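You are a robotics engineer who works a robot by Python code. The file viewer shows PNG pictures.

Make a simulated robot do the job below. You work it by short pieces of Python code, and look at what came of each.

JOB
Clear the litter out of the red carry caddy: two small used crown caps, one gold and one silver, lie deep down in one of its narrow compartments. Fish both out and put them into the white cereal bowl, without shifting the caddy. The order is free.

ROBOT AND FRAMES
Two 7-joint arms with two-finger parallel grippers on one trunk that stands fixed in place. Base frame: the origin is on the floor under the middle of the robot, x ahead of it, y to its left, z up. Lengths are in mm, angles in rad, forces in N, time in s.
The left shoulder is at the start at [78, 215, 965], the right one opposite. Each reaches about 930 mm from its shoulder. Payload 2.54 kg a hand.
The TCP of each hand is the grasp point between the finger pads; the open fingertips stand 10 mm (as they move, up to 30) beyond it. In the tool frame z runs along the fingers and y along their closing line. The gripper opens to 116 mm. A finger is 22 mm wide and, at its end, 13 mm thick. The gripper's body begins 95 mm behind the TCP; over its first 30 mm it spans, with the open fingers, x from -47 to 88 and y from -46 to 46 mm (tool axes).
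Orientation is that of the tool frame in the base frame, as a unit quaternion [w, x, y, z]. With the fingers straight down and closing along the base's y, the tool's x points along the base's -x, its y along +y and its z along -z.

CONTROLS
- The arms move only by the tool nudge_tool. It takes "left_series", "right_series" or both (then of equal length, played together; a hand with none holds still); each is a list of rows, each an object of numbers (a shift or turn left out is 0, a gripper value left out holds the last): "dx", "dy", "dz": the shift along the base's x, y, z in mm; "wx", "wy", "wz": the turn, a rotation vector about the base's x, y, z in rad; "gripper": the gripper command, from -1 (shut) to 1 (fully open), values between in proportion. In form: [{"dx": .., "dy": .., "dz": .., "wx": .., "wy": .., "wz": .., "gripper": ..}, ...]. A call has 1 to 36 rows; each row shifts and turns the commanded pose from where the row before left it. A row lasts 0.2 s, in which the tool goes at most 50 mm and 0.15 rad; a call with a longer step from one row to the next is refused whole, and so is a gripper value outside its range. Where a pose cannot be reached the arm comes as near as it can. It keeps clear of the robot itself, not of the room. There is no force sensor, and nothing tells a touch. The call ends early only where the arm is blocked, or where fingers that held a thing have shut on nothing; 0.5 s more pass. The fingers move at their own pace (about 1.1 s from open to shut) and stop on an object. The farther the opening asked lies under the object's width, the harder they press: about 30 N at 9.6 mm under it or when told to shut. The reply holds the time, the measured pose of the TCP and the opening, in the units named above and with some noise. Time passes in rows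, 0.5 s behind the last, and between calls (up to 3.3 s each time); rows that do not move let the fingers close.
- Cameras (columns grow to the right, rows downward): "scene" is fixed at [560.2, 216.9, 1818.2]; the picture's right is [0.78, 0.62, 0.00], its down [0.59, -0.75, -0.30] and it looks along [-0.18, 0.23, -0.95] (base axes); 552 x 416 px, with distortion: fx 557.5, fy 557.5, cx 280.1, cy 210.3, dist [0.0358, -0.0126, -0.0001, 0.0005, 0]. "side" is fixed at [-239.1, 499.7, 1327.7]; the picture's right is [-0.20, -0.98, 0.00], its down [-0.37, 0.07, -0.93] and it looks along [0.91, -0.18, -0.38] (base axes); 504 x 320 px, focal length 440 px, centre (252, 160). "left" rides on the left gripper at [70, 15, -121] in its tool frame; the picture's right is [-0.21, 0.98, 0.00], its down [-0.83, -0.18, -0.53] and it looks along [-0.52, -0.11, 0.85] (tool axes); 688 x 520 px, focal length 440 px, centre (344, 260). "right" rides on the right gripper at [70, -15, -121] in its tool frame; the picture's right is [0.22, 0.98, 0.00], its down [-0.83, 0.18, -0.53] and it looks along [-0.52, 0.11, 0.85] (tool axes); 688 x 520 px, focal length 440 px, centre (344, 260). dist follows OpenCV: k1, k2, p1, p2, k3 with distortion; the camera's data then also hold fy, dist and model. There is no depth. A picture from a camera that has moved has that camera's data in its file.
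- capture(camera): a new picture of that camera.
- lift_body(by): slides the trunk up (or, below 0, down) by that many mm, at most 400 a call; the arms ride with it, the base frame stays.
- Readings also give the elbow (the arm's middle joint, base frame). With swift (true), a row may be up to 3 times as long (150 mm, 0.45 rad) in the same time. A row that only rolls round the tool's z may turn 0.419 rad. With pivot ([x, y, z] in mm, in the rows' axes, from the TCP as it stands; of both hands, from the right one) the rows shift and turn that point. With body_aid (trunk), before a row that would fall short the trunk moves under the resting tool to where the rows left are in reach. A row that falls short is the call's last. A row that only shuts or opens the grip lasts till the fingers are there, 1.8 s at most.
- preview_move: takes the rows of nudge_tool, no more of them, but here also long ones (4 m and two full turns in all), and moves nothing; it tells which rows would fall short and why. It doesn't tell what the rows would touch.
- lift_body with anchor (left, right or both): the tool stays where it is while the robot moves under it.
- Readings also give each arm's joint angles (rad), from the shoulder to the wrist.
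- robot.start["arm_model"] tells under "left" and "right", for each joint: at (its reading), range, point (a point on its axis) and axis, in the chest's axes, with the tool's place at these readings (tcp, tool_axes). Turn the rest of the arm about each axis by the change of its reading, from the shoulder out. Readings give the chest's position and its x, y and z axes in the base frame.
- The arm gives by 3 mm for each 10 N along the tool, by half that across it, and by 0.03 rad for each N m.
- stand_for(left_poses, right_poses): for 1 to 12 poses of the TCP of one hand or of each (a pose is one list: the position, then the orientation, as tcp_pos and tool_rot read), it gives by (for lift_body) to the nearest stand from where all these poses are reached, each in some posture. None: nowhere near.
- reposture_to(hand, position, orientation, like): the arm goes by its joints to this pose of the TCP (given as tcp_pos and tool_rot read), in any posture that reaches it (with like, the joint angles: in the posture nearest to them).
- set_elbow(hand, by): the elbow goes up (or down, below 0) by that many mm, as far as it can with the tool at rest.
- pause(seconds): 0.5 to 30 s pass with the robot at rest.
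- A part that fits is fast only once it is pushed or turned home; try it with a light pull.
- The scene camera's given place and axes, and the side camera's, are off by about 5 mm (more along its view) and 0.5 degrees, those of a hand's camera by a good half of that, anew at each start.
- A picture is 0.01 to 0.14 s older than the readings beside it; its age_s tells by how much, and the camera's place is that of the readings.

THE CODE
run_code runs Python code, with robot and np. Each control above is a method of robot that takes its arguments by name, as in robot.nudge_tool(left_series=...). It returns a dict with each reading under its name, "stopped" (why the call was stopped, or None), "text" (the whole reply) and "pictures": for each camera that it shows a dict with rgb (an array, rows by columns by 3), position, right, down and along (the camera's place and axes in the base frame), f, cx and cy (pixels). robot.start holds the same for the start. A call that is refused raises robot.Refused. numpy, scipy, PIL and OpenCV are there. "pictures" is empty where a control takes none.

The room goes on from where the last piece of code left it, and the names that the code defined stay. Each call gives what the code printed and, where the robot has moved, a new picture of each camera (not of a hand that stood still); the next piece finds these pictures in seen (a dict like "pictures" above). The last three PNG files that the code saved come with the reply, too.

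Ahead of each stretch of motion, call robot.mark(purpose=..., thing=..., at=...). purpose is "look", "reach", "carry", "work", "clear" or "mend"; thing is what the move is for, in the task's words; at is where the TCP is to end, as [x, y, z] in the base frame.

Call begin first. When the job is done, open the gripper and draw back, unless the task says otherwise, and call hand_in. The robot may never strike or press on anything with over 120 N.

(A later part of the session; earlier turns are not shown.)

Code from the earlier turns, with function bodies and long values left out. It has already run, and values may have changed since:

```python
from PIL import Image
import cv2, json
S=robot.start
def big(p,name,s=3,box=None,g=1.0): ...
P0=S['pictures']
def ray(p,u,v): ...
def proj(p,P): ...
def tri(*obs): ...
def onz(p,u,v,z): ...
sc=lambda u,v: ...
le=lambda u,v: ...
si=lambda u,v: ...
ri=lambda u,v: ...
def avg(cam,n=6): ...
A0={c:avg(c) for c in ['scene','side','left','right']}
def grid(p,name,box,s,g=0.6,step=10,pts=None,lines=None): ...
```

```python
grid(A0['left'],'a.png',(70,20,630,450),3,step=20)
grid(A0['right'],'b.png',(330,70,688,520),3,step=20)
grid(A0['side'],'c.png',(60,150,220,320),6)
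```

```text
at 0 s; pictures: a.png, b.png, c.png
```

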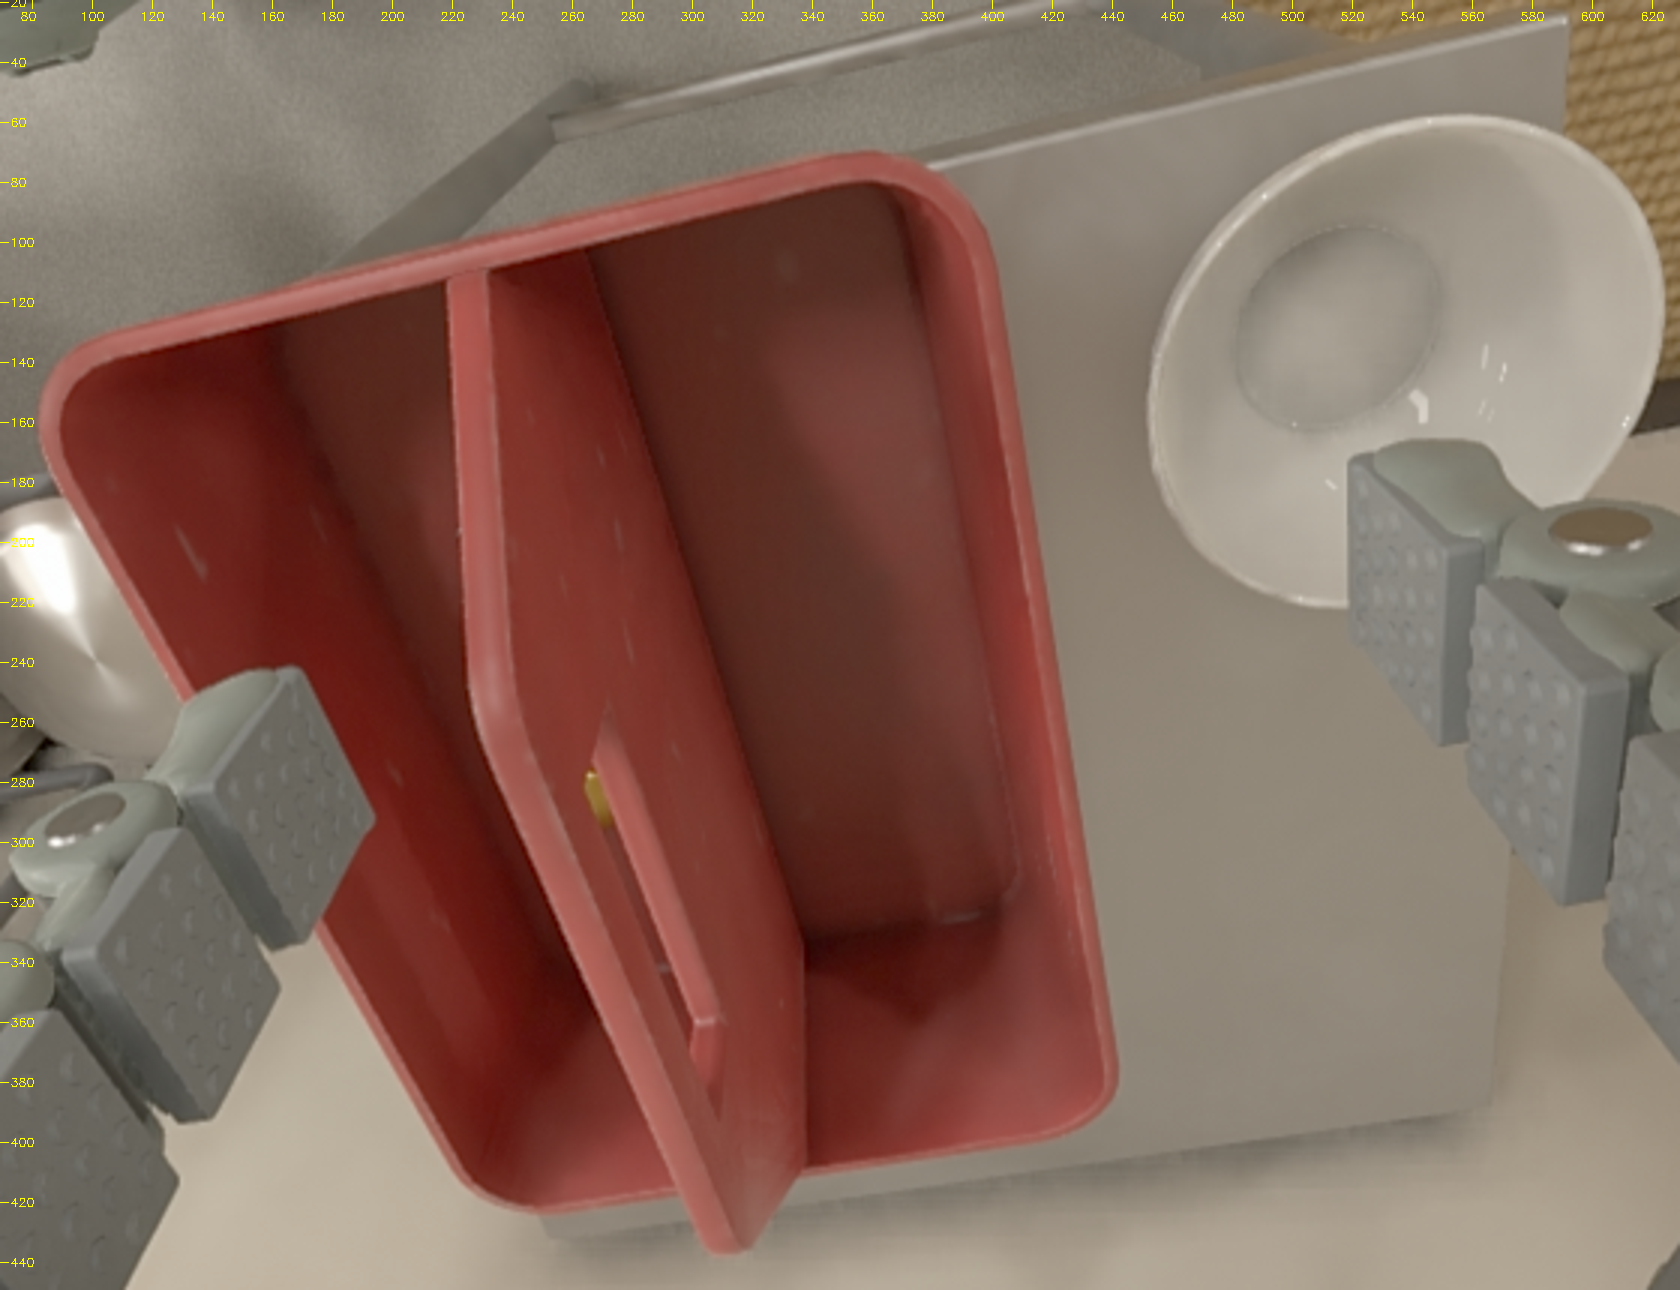

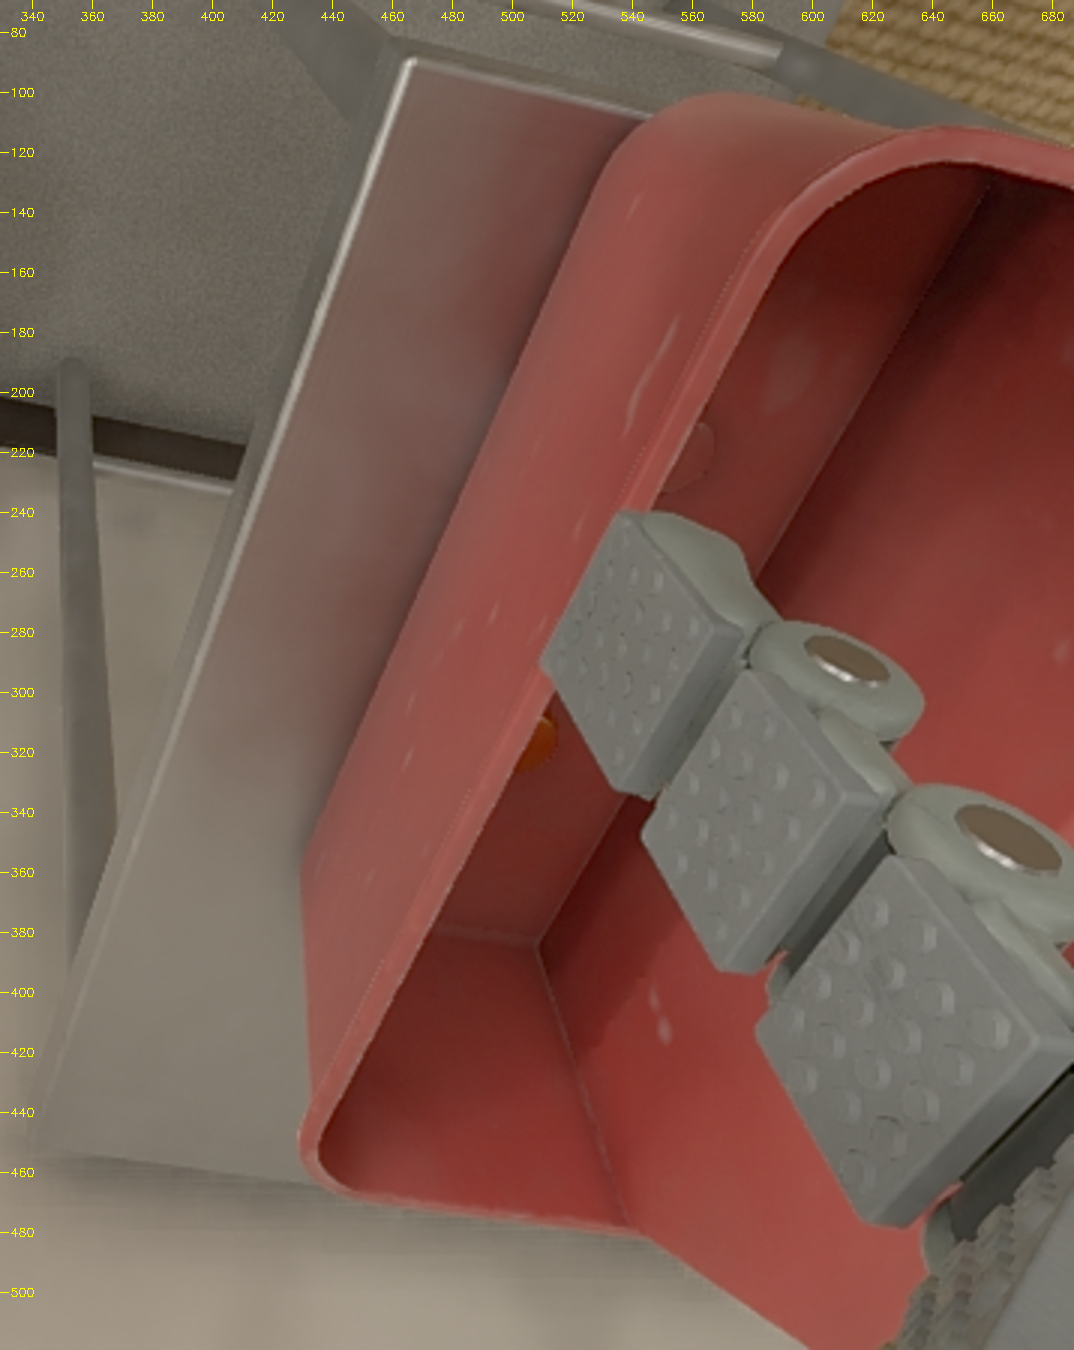

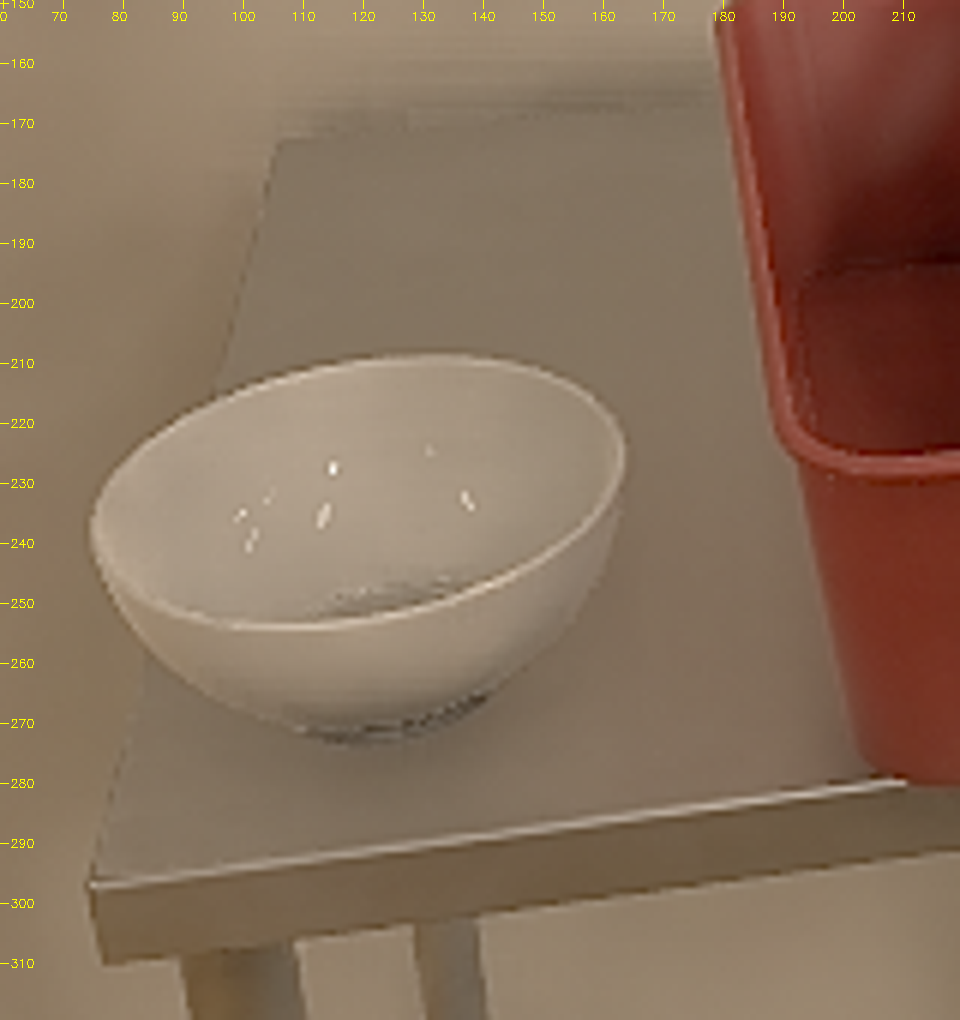

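```python
from scipy.optimize import least_squares
from scipy.spatial.transform import Rotation as Rot
def Z(c,x0,y0,s): return lambda X,Y:(c,x0+X/s-.5,y0+Y/s-.5)
zs=Z('scene',180,160,4); zl=Z('left',70,20,3); zr=Z('right',330,70,3); zd=Z('side',170,105,6); zc=Z('side',60,150,6); zs3=Z('scene',150,100,3)
M0=dict(tz=860,tx0=380,tx1=860,ty0=180,ty1=665,cx=523,cy=355,yaw=0,L=167,W=115,zr=982,ft=4,Lf=155,h=4,zt=1070,Lt=98,bx=454,by=598,bz=925,br=72,gx=580,gy=297,sx=460,sy=297,capr=15,caph=6)
def C(m,a,b,z):
    c,s=np.cos(m['yaw']),np.sin(m['yaw']); return np.array([m['cx']+c*a-s*b,m['cy']+s*a+c*b,z])
def feats(m):
    zf=m['tz']+m['ft']
    F=dict(tRN=[m['tx0'],m['ty0'],m['tz']],tLN=[m['tx0'],m['ty1'],m['tz']],tRF=[m['tx1'],m['ty0'],m['tz']],tLF=[m['tx1'],m['ty1'],m['tz']],
      gold=[m['gx'],m['gy'],zf+3],silver=[m['sx'],m['sy'],zf+3])
    for sn,sb in (('R',-1),('L',1)):
        for en,sa in (('N',-1),('F',1)):
            F['dr'+sn+en]=C(m,sa*m['L'],sb*m['h'],m['zr']); F['df'+sn+en]=C(m,sa*m['Lf'],sb*m['h'],zf)
            F['dt'+sn+en]=C(m,sa*m['Lt'],sb*m['h'],m['zt']); F['r'+sn+en]=C(m,sa*m['L'],sb*m['W'],m['zr'])
    F['dtN']=C(m,-m['Lt'],0,m['zt']);F['dtF']=C(m,m['Lt'],0,m['zt'])
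    return F
PT=[('tRN',zs(20,664)),('drRN',zs(213,261)),('drLN',zs(231,239)),('dfRN',zs(252,344)),('dfRF',zs(846,807)),('drLF',zs(953,793)),('drRF',zs(937,820)),('gold',zs(580,757)),('silver',zs(356,579)),
('tLN',zl(1565,20)),('tLF',zl(1490,1103)),('tRF',zl(550,1238)),('drRN',zl(447,280)),('drLN',zl(489,269)),('dfLF',zl(803,937)),('drLF',zl(806,1167)),
('tRN',zr(411,61)),('tRF',zr(30,1147)),('dfRF',zr(538,945)),('drRF',zr(632,1227)),('gold',zr(524,741)),('silver',zr(680,457)),
('tRN',zd(1149,931)),('drLN',zd(590,687)),('drRN',zd(628,684)),('dfLF',zd(385,518)),('drLF',zd(378,240)),('tLN',zc(90,884)),('tLF',zc(278,143)),
('dtN',zs(355,302)),('dtF',zs(830,665)),('dtN',zl(497,735)),('dtF',zl(728,1250)),('dtN',zd(551,275)),('dtF',zd(417,73))]
LN=[('tRN','tRF',zs(445,1022)),('tRN','tLN',zs(85,580)),('tRN','tLN',zs(510,72)),('tLN','tLF',zs(968,25)),('tLN','tLF',zs(1158,152)),
('tRN','tLN',zl(930,167)),('dfLN','dfLF',zl(586,250)),('rRN','rLN',zl(200,340)),('rRN','rLN',zl(700,220)),('rRF','rLF',zl(950,1146)),('rRF','rLF',zl(600,1200)),('rRN','rRF',zl(130,585)),('rRN','rRF',zl(400,1055)),
('tRN','tLN',zr(650,117)),('tRN','tRF',zr(130,840)),('dfRN','dfRF',zr(990,185)),('dfRN','dfRF',zr(760,575)),('rRN','rRF',zr(740,335)),('rRN','rRF',zr(440,912)),
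('tRN','tLN',zd(920,963)),('tRN','tLN',zd(245,1052)),('rRN','rRF',zs(200,643)),('rRN','rRF',zs(600,966)),('rRN','rLN',zs(100,395)),('rRN','rLN',zs(330,120)),('rRF','rLF',zs(830,975)),('dfRN','dfRF',zs(500,538))]
BW=[zs3(538,176),zs3(794,180),zs3(666,56),zs3(668,296),zl(1148,410),zl(1460,115),zl(1664,300),zl(1320,607),zl(1260,188),zc(91,528),zc(625,455),zc(420,354),zc(290,630)]
CAP=[]
cams=['scene','side','left','right']
views={c:(c,A0[c]) for c in cams}
def corr(p,d):
    R=np.array([p['right'],p['down'],p['along']]).T
    q=dict(p); q['position']=p['position']+R@d[:3]; R2=R@Rot.from_rotvec(d[3:]).as_matrix()
    q['right'],q['down'],q['along']=R2.T; return q
def fit(extra=None):
    keys=list(M0)
    def un(x):
        m=dict(zip(keys,x)); D={c:x[len(keys)+6*i:len(keys)+6*i+6] for i,c in enumerate(cams)}
        return m,D
    def res(x):
        m,D=un(x); F=feats(m); V={k:corr(p,D[c]) for k,(c,p) in views.items()}; r=[]
        for n,(c,u,v) in PT: r+=list((proj(V[c],F[n])[0]-[u,v])/(2.5 if n[:2]=='dt' else 1))
        for a,b,(c,u,v) in LN:
            o,d=ray(V[c],u,v); n=np.cross(np.array(F[a])-o,np.array(F[b])-o); r.append(n@d/np.linalg.norm(n)*V[c]['f'])
        for c,u,v in BW:
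            o,d=ray(V[c],u,v); t=(m['bz']-o[2])/d[2]; X=o+d*t; r.append((np.hypot(X[0]-m['bx'],X[1]-m['by'])-m['br'])/1.5)
        for n,hz,rr,(c,u,v) in CAP:
            o,d=ray(V[c],u,v); t=(m['tz']+m['ft']+hz-o[2])/d[2]; X=o+d*t; r.append((np.hypot(X[0]-m[n+'x'],X[1]-m[n+'y'])-m['capr']+rr)/t*V[c]['f'])
        for c in cams:
            s=1 if c in('scene','side') else .55
            r+=list(D[c][:3]/(np.array([3.5,3.5,6])*s))+list(D[c][3:]/(0.007*s))
        r.append((m['ft']-4)/2); r.append((m['capr']-15)/2); r.append(m['caph']-6)
        if extra: r+=extra(m,D,V)
        return np.array(r)
    x0=np.r_[[M0[k] for k in keys],np.zeros(24)]
    o=least_squares(res,x0,loss='soft_l1',f_scale=1.5,x_scale='jac'); m,D=un(o.x)
    sd=np.sqrt(np.diag(np.linalg.pinv(o.jac.T@o.jac)))
    print({k:(round(float(m[k]),3 if k=='yaw' else 1),round(float(s),1)) for k,s in zip(keys,sd)})
    for c in cams: print(c,D[c][:3].round(1),np.degrees(D[c][3:]).round(2))
    print(o.fun.round(1)); return m,D
m,D=fit()
def wire(m):
    F=feats(m); g=lambda *n:np.array([F[k] for k in n]); t=np.linspace(0,2*np.pi,40)
    circ=lambda x,y,z,r:np.c_[x+r*np.cos(t),y+r*np.sin(t),z+0*t]
    zf=m['tz']+m['ft']
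    return [g('tRN','tLN','tLF','tRF','tRN'),g('rRN','rLN','rLF','rRF','rRN'),g('dfRN','drRN','dtRN','dtRF','drRF','dfRF','dfRN'),circ(m['bx'],m['by'],m['bz'],m['br']),circ(m['gx'],m['gy'],zf,m['capr']),circ(m['sx'],m['sy'],zf,m['capr'])]
grid(corr(A0['scene'],D['scene']),'a.png',(180,110,470,416),4,lines=wire(m))
grid(corr(A0['left'],D['left']),'b.png',(70,20,630,450),2,step=20,lines=wire(m))
grid(corr(A0['right'],D['right']),'c.png',(330,70,688,520),2,step=20,lines=wire(m))
```

```text
{'tz': (852.9, 3.8), 'tx0': (380.6, 2.1), 'tx1': (872.6, 4.8), 'ty0': (174.3, 1.8), 'ty1': (667.3, 3.2), 'cx': (530.7, 2.5), 'cy': (350.5, 1.6), 'yaw': (0.008, 0.0), 'L': (171.6, 1.1), 'W': (123.6, 1.0), 'zr': (971.6, 3.0), 'ft': (5.8, 1.4), 'Lf': (158.9, 1.5), 'h': (5.7, 0.3), 'zt': (1062.6, 3.5), 'Lt': (96.3, 2.1), 'bx': (458.0, 2.4), 'by': (593.6, 2.6), 'bz': (922.6, 3.4), 'br': (74.4, 0.7), 'gx': (589.9, 3.0), 'gy': (294.2, 2.0), 'sx': (472.1, 2.6), 'sy': (295.3, 2.1), 'capr': (15.0, 2.0), 'caph': (6.0, 1.0)}
scene [-2.3  3.8 -4.3] [-0.66 -0.11 -0.17]
side [-0.6 -0.8  5.4] [-0.41 -0.09  0.09]
left [ 0.4 -1.7 -3.6] [ 0.07 -0.03  0.1 ]
right [0.2 0.8 2.3] [ 0.   -0.03 -0.06]
[-0.5  0.2 -0.5  0.1 -0.4  0.2  0.7  0.3  0.6 -0.3  0.1  0.4 -0.3 -0.
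  0.4 -1.3  1.8 -1.6  0.5 -0.5 -0.6  0.1 -0.1  0.3 -0.2  0.1  0.1  0.3
 -0.   1.8  0.3 -0.3 -0.2 -0.1  0.  -0.3  0.6 -0.3 -0.3  0.5 -0.8 -0.1
 -1.  -0.6 -0.   0.4 -0.3  0.   0.3 -0.2  0.1  0.6 -0.5  0.4 -0.1 -0.2
  0.   0.   1.1  0.7 -1.1 -1.   0.2 -1.9 -0.1  0.9 -0.2 -0.6  0.3 -0.3
 -0.7 -0.6  0.1  0.2 -0.8 -0.1 -0.2 -0.1  0.3  0.5  0.6  0.5 -0.5 -0.3
  2.2  0.1 -0.2  0.9  0.  -0.1 -0.5 -0.7 -1.1  0.   0.1  0.   0.5 -0.7
 -0.5 -0.2 -0.  -0.  -0.3  0.2  0.1  0.8  0.  -0.2  0.4  0.4 -0.7  1.1
 -0.7 -1.6 -0.3 -0.4 -0.2 -0.2  0.9 -1.  -0.2  0.2  0.2 -0.9 -1.1  0.3
 -0.2  0.4  0.1  0.4  0.7  0.  -0.2 -0.3  0.9  0.   0. ]
at 0 s; pictures: a.png, b.png, c.png
```

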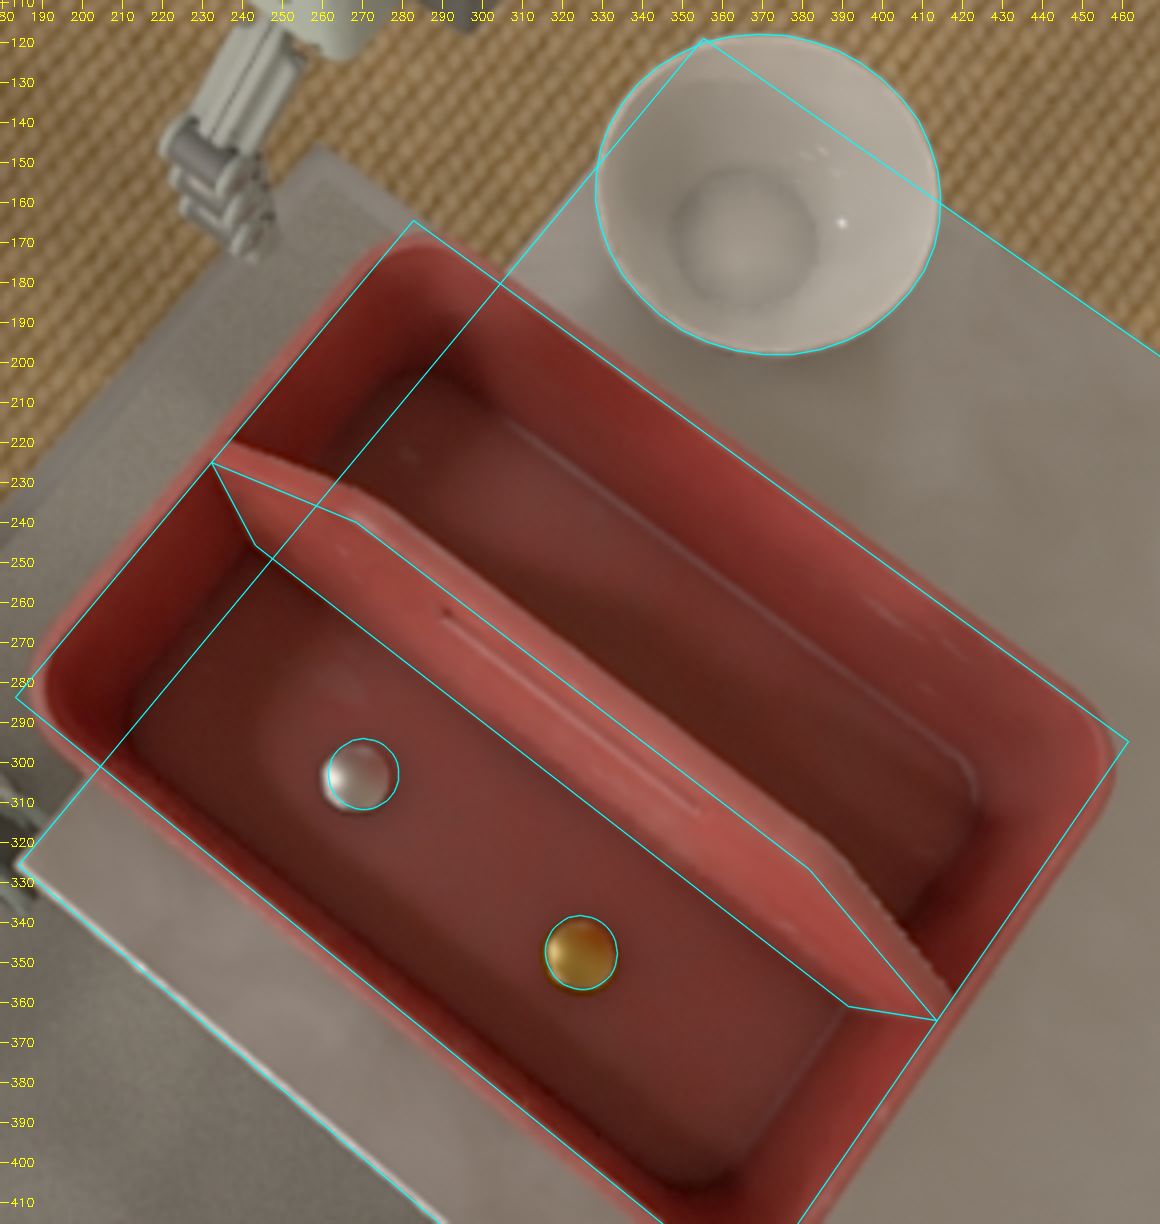

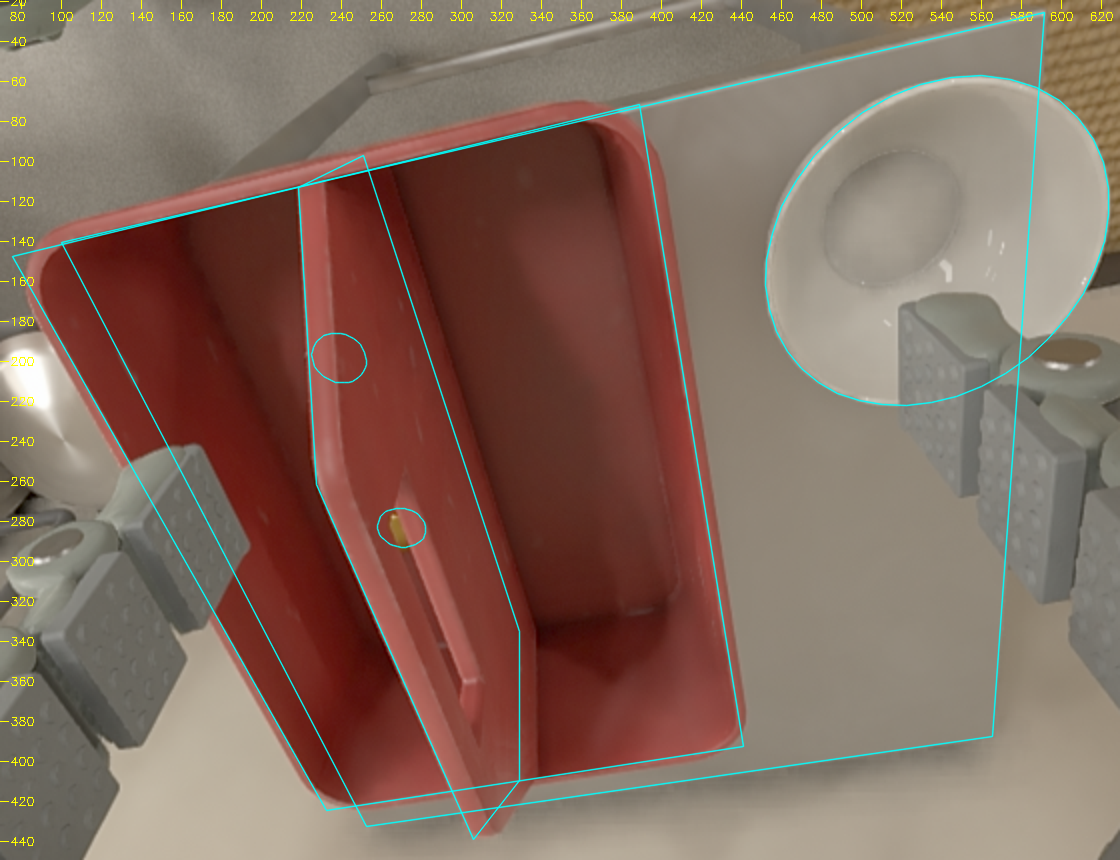

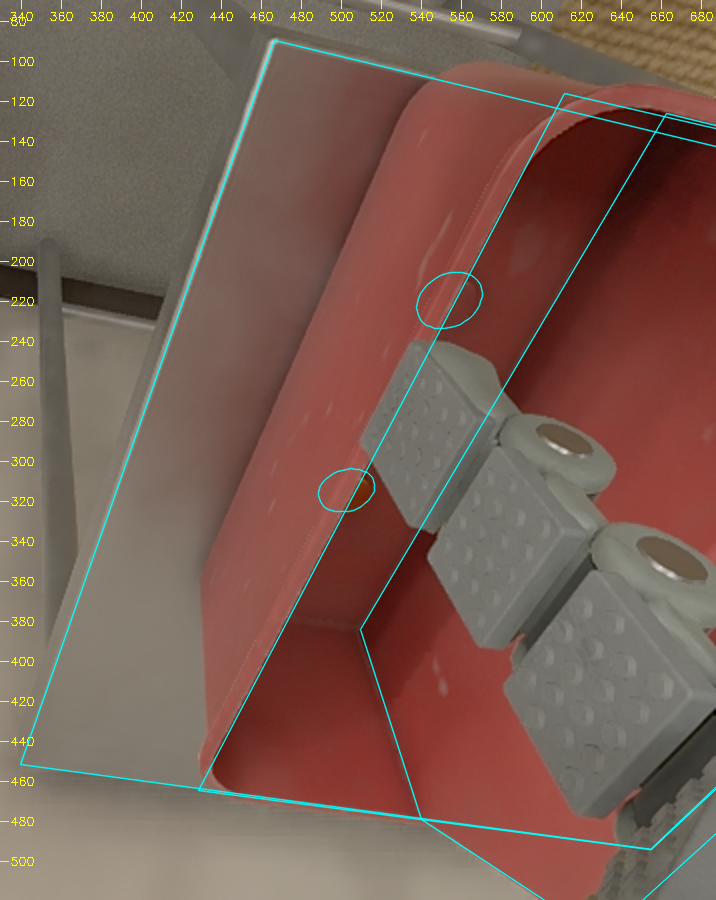

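```python
def Rq(q): return Rot.from_quat([q[1],q[2],q[3],q[0]])
def qR(R): q=R.as_quat(); return [q[3],q[0],q[1],q[2]]
def boxw(p,R,x,y,z):
    c=lambda i,j,k:np.array(p)+R.apply([x[i],y[j],z[k]])
    L=[np.array([c(0,0,k),c(1,0,k),c(1,1,k),c(0,1,k),c(0,0,k)]) for k in (0,1)]
    return L+[np.array([c(i,j,0),c(i,j,1)]) for i in(0,1) for j in (0,1)]
def grip(p,q,w=116,tip=10):
    R=Rq(q)
    return boxw(p,R,(-30,30),(-46,46),(-95,-145))+boxw(p,R,(-47,-30),(-18,18),(-115,-145))+boxw(p,R,(-11,11),(w/2,w/2+13),(tip-20,tip))+boxw(p,R,(-11,11),(-w/2,-w/2-13),(tip-20,tip))
GL=grip(S['left_tcp_pos'],S['left_tool_rot']);GR=grip(S['right_tcp_pos'],S['right_tool_rot'])
pr=np.array(S['right_tcp_pos']);RR=Rq(S['right_tool_rot'])
grid(corr(A0['side'],D['side']),'a.png',(370,0,504,140),7,lines=GR,pts=[pr+RR.apply([70,-15,z]) for z in(-121,-111,-101,-95)])
grid(corr(A0['scene'],D['scene']),'b.png',(200,0,340,190),6,lines=GL)
grid(corr(A0['left'],D['left']),'c.png',(0,100,688,420),2,step=20,lines=GL[12:])
R0=Rq([0,0,1,0])
TILT=np.radians(3)
RG=Rot.from_rotvec([TILT,0,0])*Rot.from_rotvec([0,0,np.pi/2+0.008])*R0
print(RG.as_matrix().round(3))
def row(p0,R0_,p1,R1,g=None):
    d=np.array(p1)-p0; w=(R1*R0_.inv()).as_rotvec()
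    r=dict(zip(['dx','dy','dz','wx','wy','wz'],map(float,np.r_[d,w])))
    if g is not None: r['gripper']=float(g)
    return r
W=[(S['left_tcp_pos'],Rq(S['left_tool_rot']))]+[(p,RG) for p in [(470,280,1120),(470,291,889),(470,280,1125),(458,594,1125),(458,594,905),(458,594,1125),(590,280,1125),(590,291,889)]]
print(robot.preview_move(left_series=[row(*W[i],*W[i+1]) for i in range(len(W)-1)])['text'])
```

```text
[[ 0.008 -1.    -0.   ]
 [-0.999 -0.008  0.052]
 [-0.052 -0.    -0.999]]
left hand would fall short: row 7 (row 7: joint 2, 6 at its end (1 is at the shoulder); short by 74.0 mm and 0.0 rad; another posture of the arm reaches the last pose; with body_aid the robot looks for a place from which the rows are in reach)
at 0 s; pictures: scene, side, a.png, b.png, c.png
```

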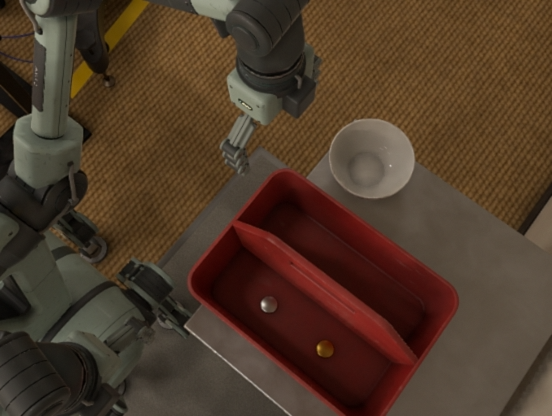

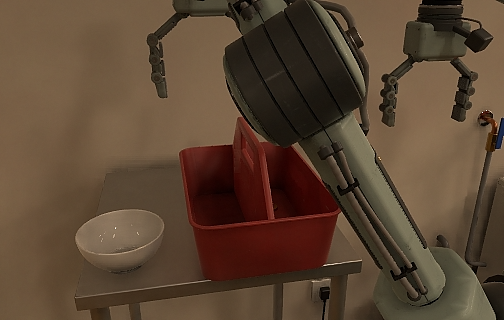

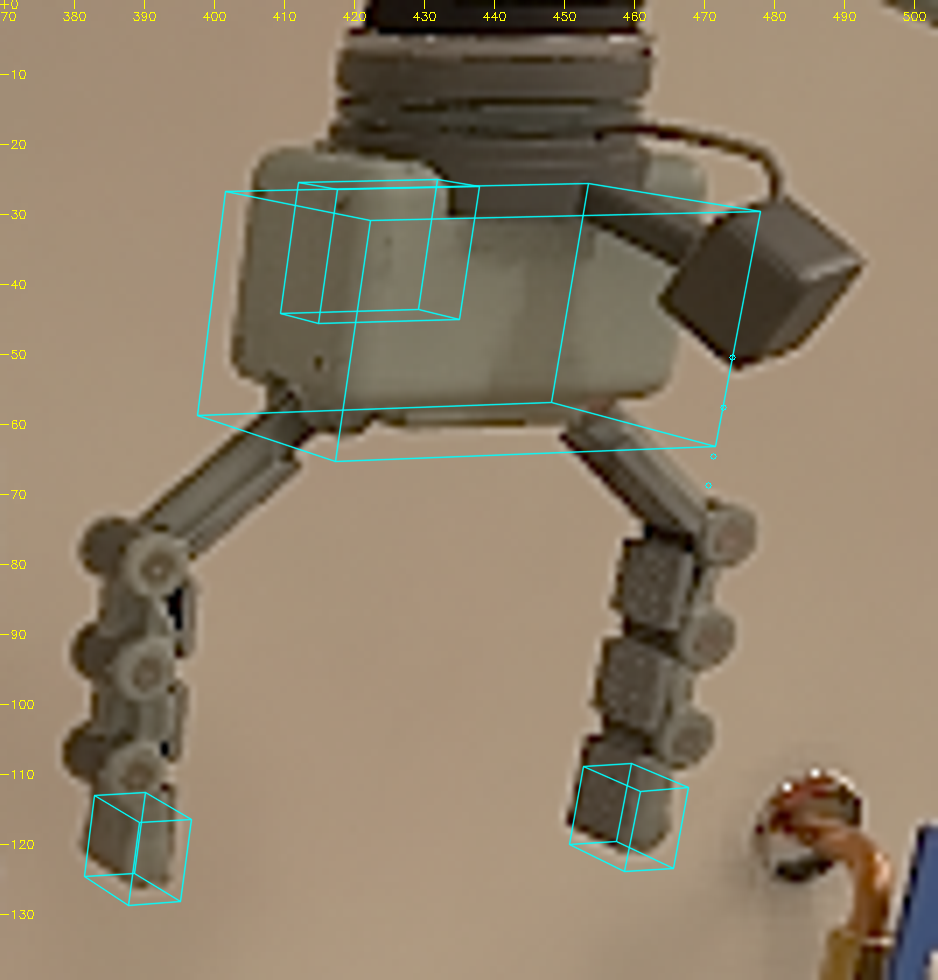

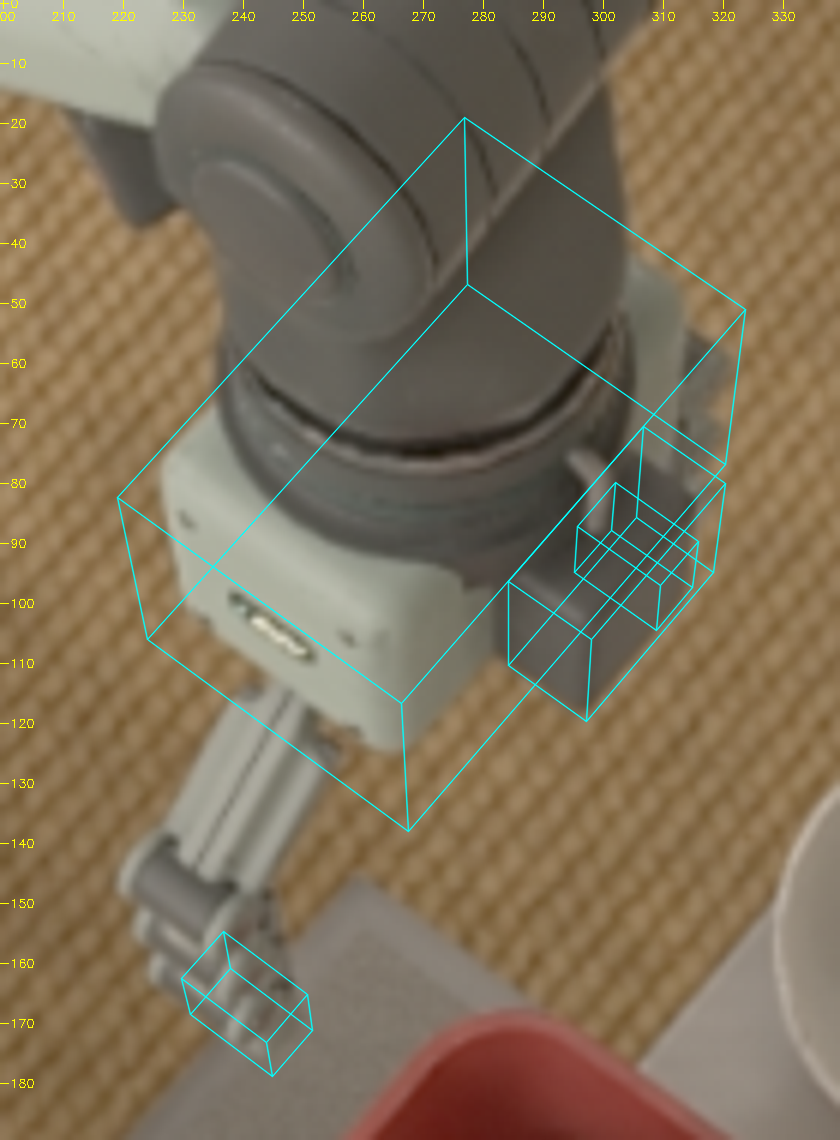

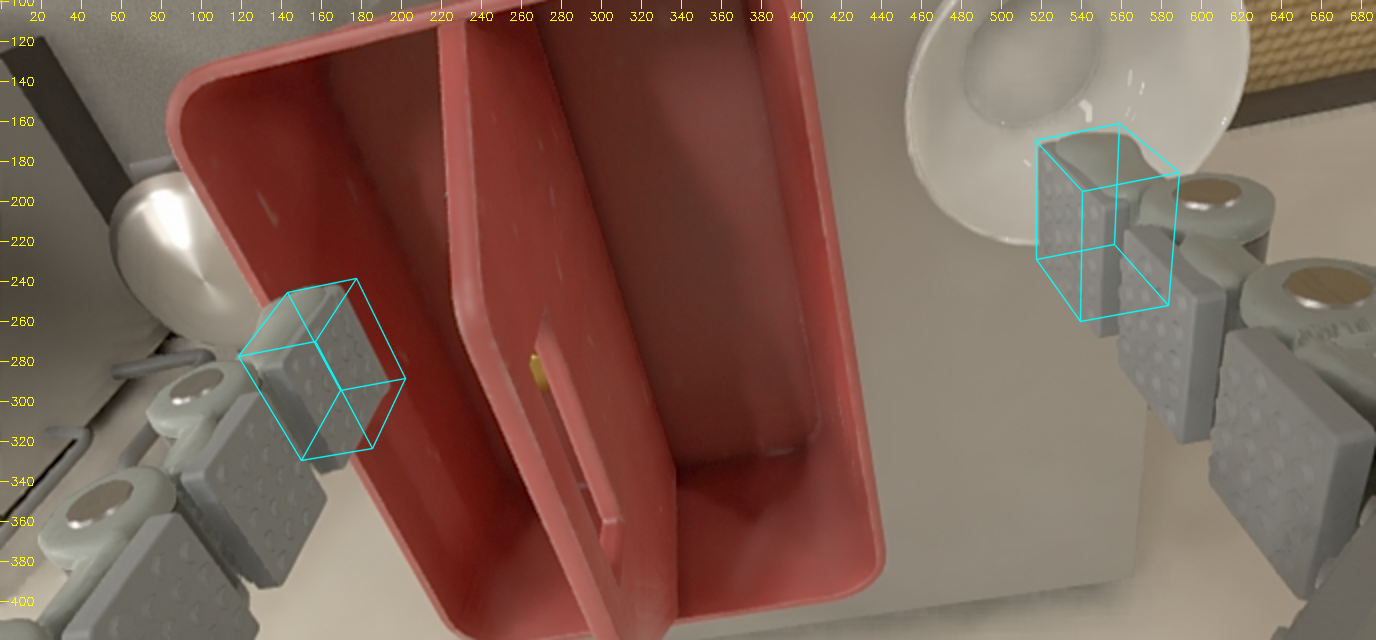

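```python
from scipy.interpolate import CubicSpline, PchipInterpolator
TILT=np.radians(4)
RG=Rot.from_rotvec([TILT,0,0])*Rot.from_rotvec([0,0,np.pi/2+0.008])*R0
AX=RG.apply([0,0,1])
def gw(w): return 2*w/116-1
def path(wps,Ra,Rb,n,rot=(0,1),g=None,grange=(0,1),ramp=.25):
    wps=np.array(wps,float); s=np.r_[0,np.cumsum(np.linalg.norm(np.diff(wps,axis=0),axis=1))]
    f=PchipInterpolator(s,wps); ss=np.linspace(0,s[-1],600); X=f(ss); L=np.r_[0,np.cumsum(np.linalg.norm(np.diff(X,axis=0),axis=1))]
    def ease(t,a=ramp):
        t=np.clip(t,0,1); v=1/(1-a)
        return np.where(t<a,v*t*t/(2*a),np.where(t>1-a,1-v*(1-t)**2/(2*a),v*(t-a/2)))
    t=np.linspace(0,1,n+1); Pp=f(np.interp(ease(t)*L[-1],L,ss))
    w=(Rb*Ra.inv()).as_rotvec(); Rs=[Rot.from_rotvec(w*e)*Ra for e in ease((t-rot[0])/(rot[1]-rot[0]),.15)]
    G=[None]*(n+1) if g is None else g[0]+(g[1]-g[0])*np.clip((t-grange[0])/(grange[1]-grange[0]),0,1)
    rows=[row(Pp[i],Rs[i],Pp[i+1],Rs[i+1],G[i+1]) for i in range(n)]
    print('max step',max(np.linalg.norm([r['dx'],r['dy'],r['dz']]) for r in rows).round(1),max(np.linalg.norm([r['wx'],r['wy'],r['wz']]) for r in rows).round(3))
    return rows,Pp,Rs,G
from scipy.spatial import cKDTree
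def bpts(x,y,z,st=4):
    a=[np.linspace(min(k),max(k),int(abs(k[1]-k[0])/st)+2) for k in(x,y,z)]
    return np.stack(np.meshgrid(*a),-1).reshape(-1,3)
def gpts(w):
    L=[bpts((-28,28),(-46,46),(-95,-155),6),bpts((-47,-28),(-20,20),(-113,-150)),bpts((52,102),(-3,38),(-117,-160),6),bpts((-40,40),(-40,40),(-155,-270),8)]
    for s in(-1,1): L+=[bpts((-11,11),(s*w/2,s*(w/2+14)),(10,30)),bpts((-15,15),(s*w/2,s*(w/2+25)),(-95,10))]
    return np.vstack(L)
def env(m):
    E=[];zf=m['tz']+m['ft']
    for a in np.arange(-m['L'],m['L'],3):
        top=np.interp(abs(a),[m['Lt'],m['L']],[m['zt']+2,m['zr']])
        for z in np.linspace(zf,top,60): E+=[C(m,a,-m['h'],z),C(m,a,m['h'],z)]
        for f in np.linspace(0,1,35): E+=[C(m,a,s*(m['W']-13*(1-f)),zf+f*(m['zr']+2-zf)) for s in(-1,1)]
        E+=[C(m,a,s*(m['W']+7),m['zr']+2) for s in(-1,1)]
    for b in np.arange(-m['W'],m['W'],3):
        for f in np.linspace(0,1,35): E+=[C(m,s*(m['L']-13*(1-f)),b,zf+f*(m['zr']+2-zf)) for s in(-1,1)]
    for t in np.linspace(0,2*np.pi,120):
        for r in np.linspace(30,75,25): E.append([m['bx']+r*np.cos(t),m['by']+r*np.sin(t),np.interp(r,[30,50,63,71,75],[863,877,897,923,923])])
    return cKDTree(np.array(E))
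ENV=env(m)
def clear(Pp,Rs,G,w=52):
    print('clear',[int(ENV.query(p+R.apply(gpts(w if g is None else (g+1)*58)))[0].min()) for p,R,g in zip(Pp,Rs,G)])
zf=m['tz']+m['ft']
def above(x,y,h): return np.array([x,y-1,zf])-AX*(30+h)
p0=np.array(S['left_tcp_pos']);Ra=Rq(S['left_tool_rot'])
pA=above(470,294,115); print(pA)
r1,Pp,Rs,G=path([p0,(440,335,1150),(467,281,1080),pA],Ra,RG,17,rot=(0,.8),g=(1,gw(52)),grange=(0,.5)); clear(Pp,Rs,G)
pG=above(470,294,1); clear([pG],[RG],[None])
pB=np.array([458,591,899.])
r2,P2,R2,G2=path([pG,above(470,294,110),(469,295,1085),(467,350,1120),(464,450,1095),(460,560,1020),(458,589,950),pB],RG,RG,22); clear(P2,R2,G2,31)
pA2=above(590,294,60)
r3,P3,R3,G3=path([pB,(458,589,950),(460,560,1020),(468,450,1095),(485,350,1118),(525,292,1080),(578,282,1005),pA2],RG,RG,22); clear(P3,R3,G3,52)
def merge(rs,k):
    return [{a:sum(r[a] for r in rs[i:i+k]) for a in['dx','dy','dz','wx','wy','wz']} for i in range(0,len(rs),k)]
print(robot.preview_move(left_series=r1)['text'])
print(robot.preview_move(left_series=merge(r1,2)+[row(pA,RG,pG,RG)]+merge(r2,2)+merge(r3,2)+[row(pA2,RG,above(590,294,0),RG)])['text'])
```

```text
[ 470.          282.88531131 1003.36145815]
max step 23.7 0.136
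clear [104, 102, 97, 90, 84, 78, 71, 62, 52, 38, 32, 39, 44, 46, 47, 46, 45, 45]
clear [14]
max step 38.2 0.0
clear [14, 15, 16, 18, 20, 35, 45, 41, 34, 19, 24, 39, 70, 82, 65, 62, 66, 45, 33, 24, 14, 6, 3]
max step 36.5 0.0
clear [0, 0, 8, 14, 24, 37, 60, 63, 63, 76, 81, 50, 24, 22, 20, 37, 43, 46, 43, 37, 25, 20, 19]
every row is in reach
every row is in reach
at 0 s; pictures: scene, side
```

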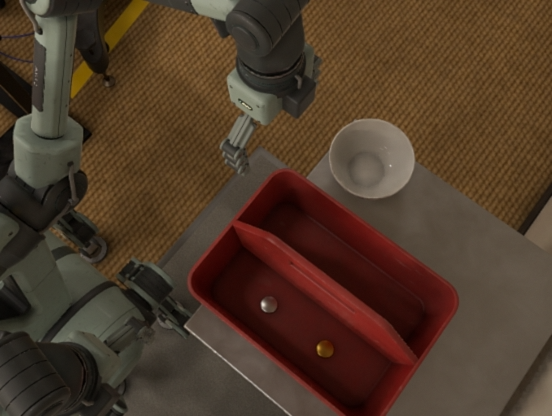

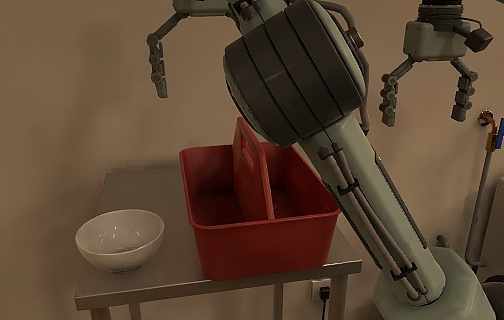

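```python
robot.mark(purpose='reach',thing='silver crown cap',at=[float(v) for v in pA])
r=robot.nudge_tool(left_series=r1); print(r['text'])
cmd=pA.copy()
A1=avg('left',4); views['l1']=('left',A1)
grid(corr(A1,D['left']),'a.png',(0,0,688,520),2,step=20,lines=wire(m)+grip(r['left_tcp_pos'],r['left_tool_rot'],r['left_width'],29)[12:])
grid(A1,'b.png',(0,0,688,520),2,step=20)
```

```text
clock: 3.8
left_tcp_pos: [471.0, 282.4, 1003.5]
left_tool_rot: [-0.024, 0.71, -0.704, -0.023]
left_width: 52.5
left_joint angles: [-0.347, 2.388, 0.695, 1.716, 2.292, -1.656, 2.173]
left_elbow: [180.9, 445.1, 1208.3]
right_tcp_pos: [400.1, 77.2, 1108.6]
right_tool_rot: [0.0, 0.0, 1.0, 0.001]
right_width: 116.0
right_joint angles: [2.327, 0.089, -1.407, 1.281, 2.278, -1.944, 1.396]
right_elbow: [332.3, -224.4, 1205.7]
left joints allow a turn about the tool's z of: [5.411, -0.873]
trunk travel left (down, up): [-202.0, 87.0]
chest position: [48.6, 0.6, 964.9]
chest axes: [[1.0, 0.0, 0.0], [0.0, 1.0, 0.0], [0.0, 0.0, 1.0]]
at 4 s; pictures: scene, left, side, a.png, b.png
```

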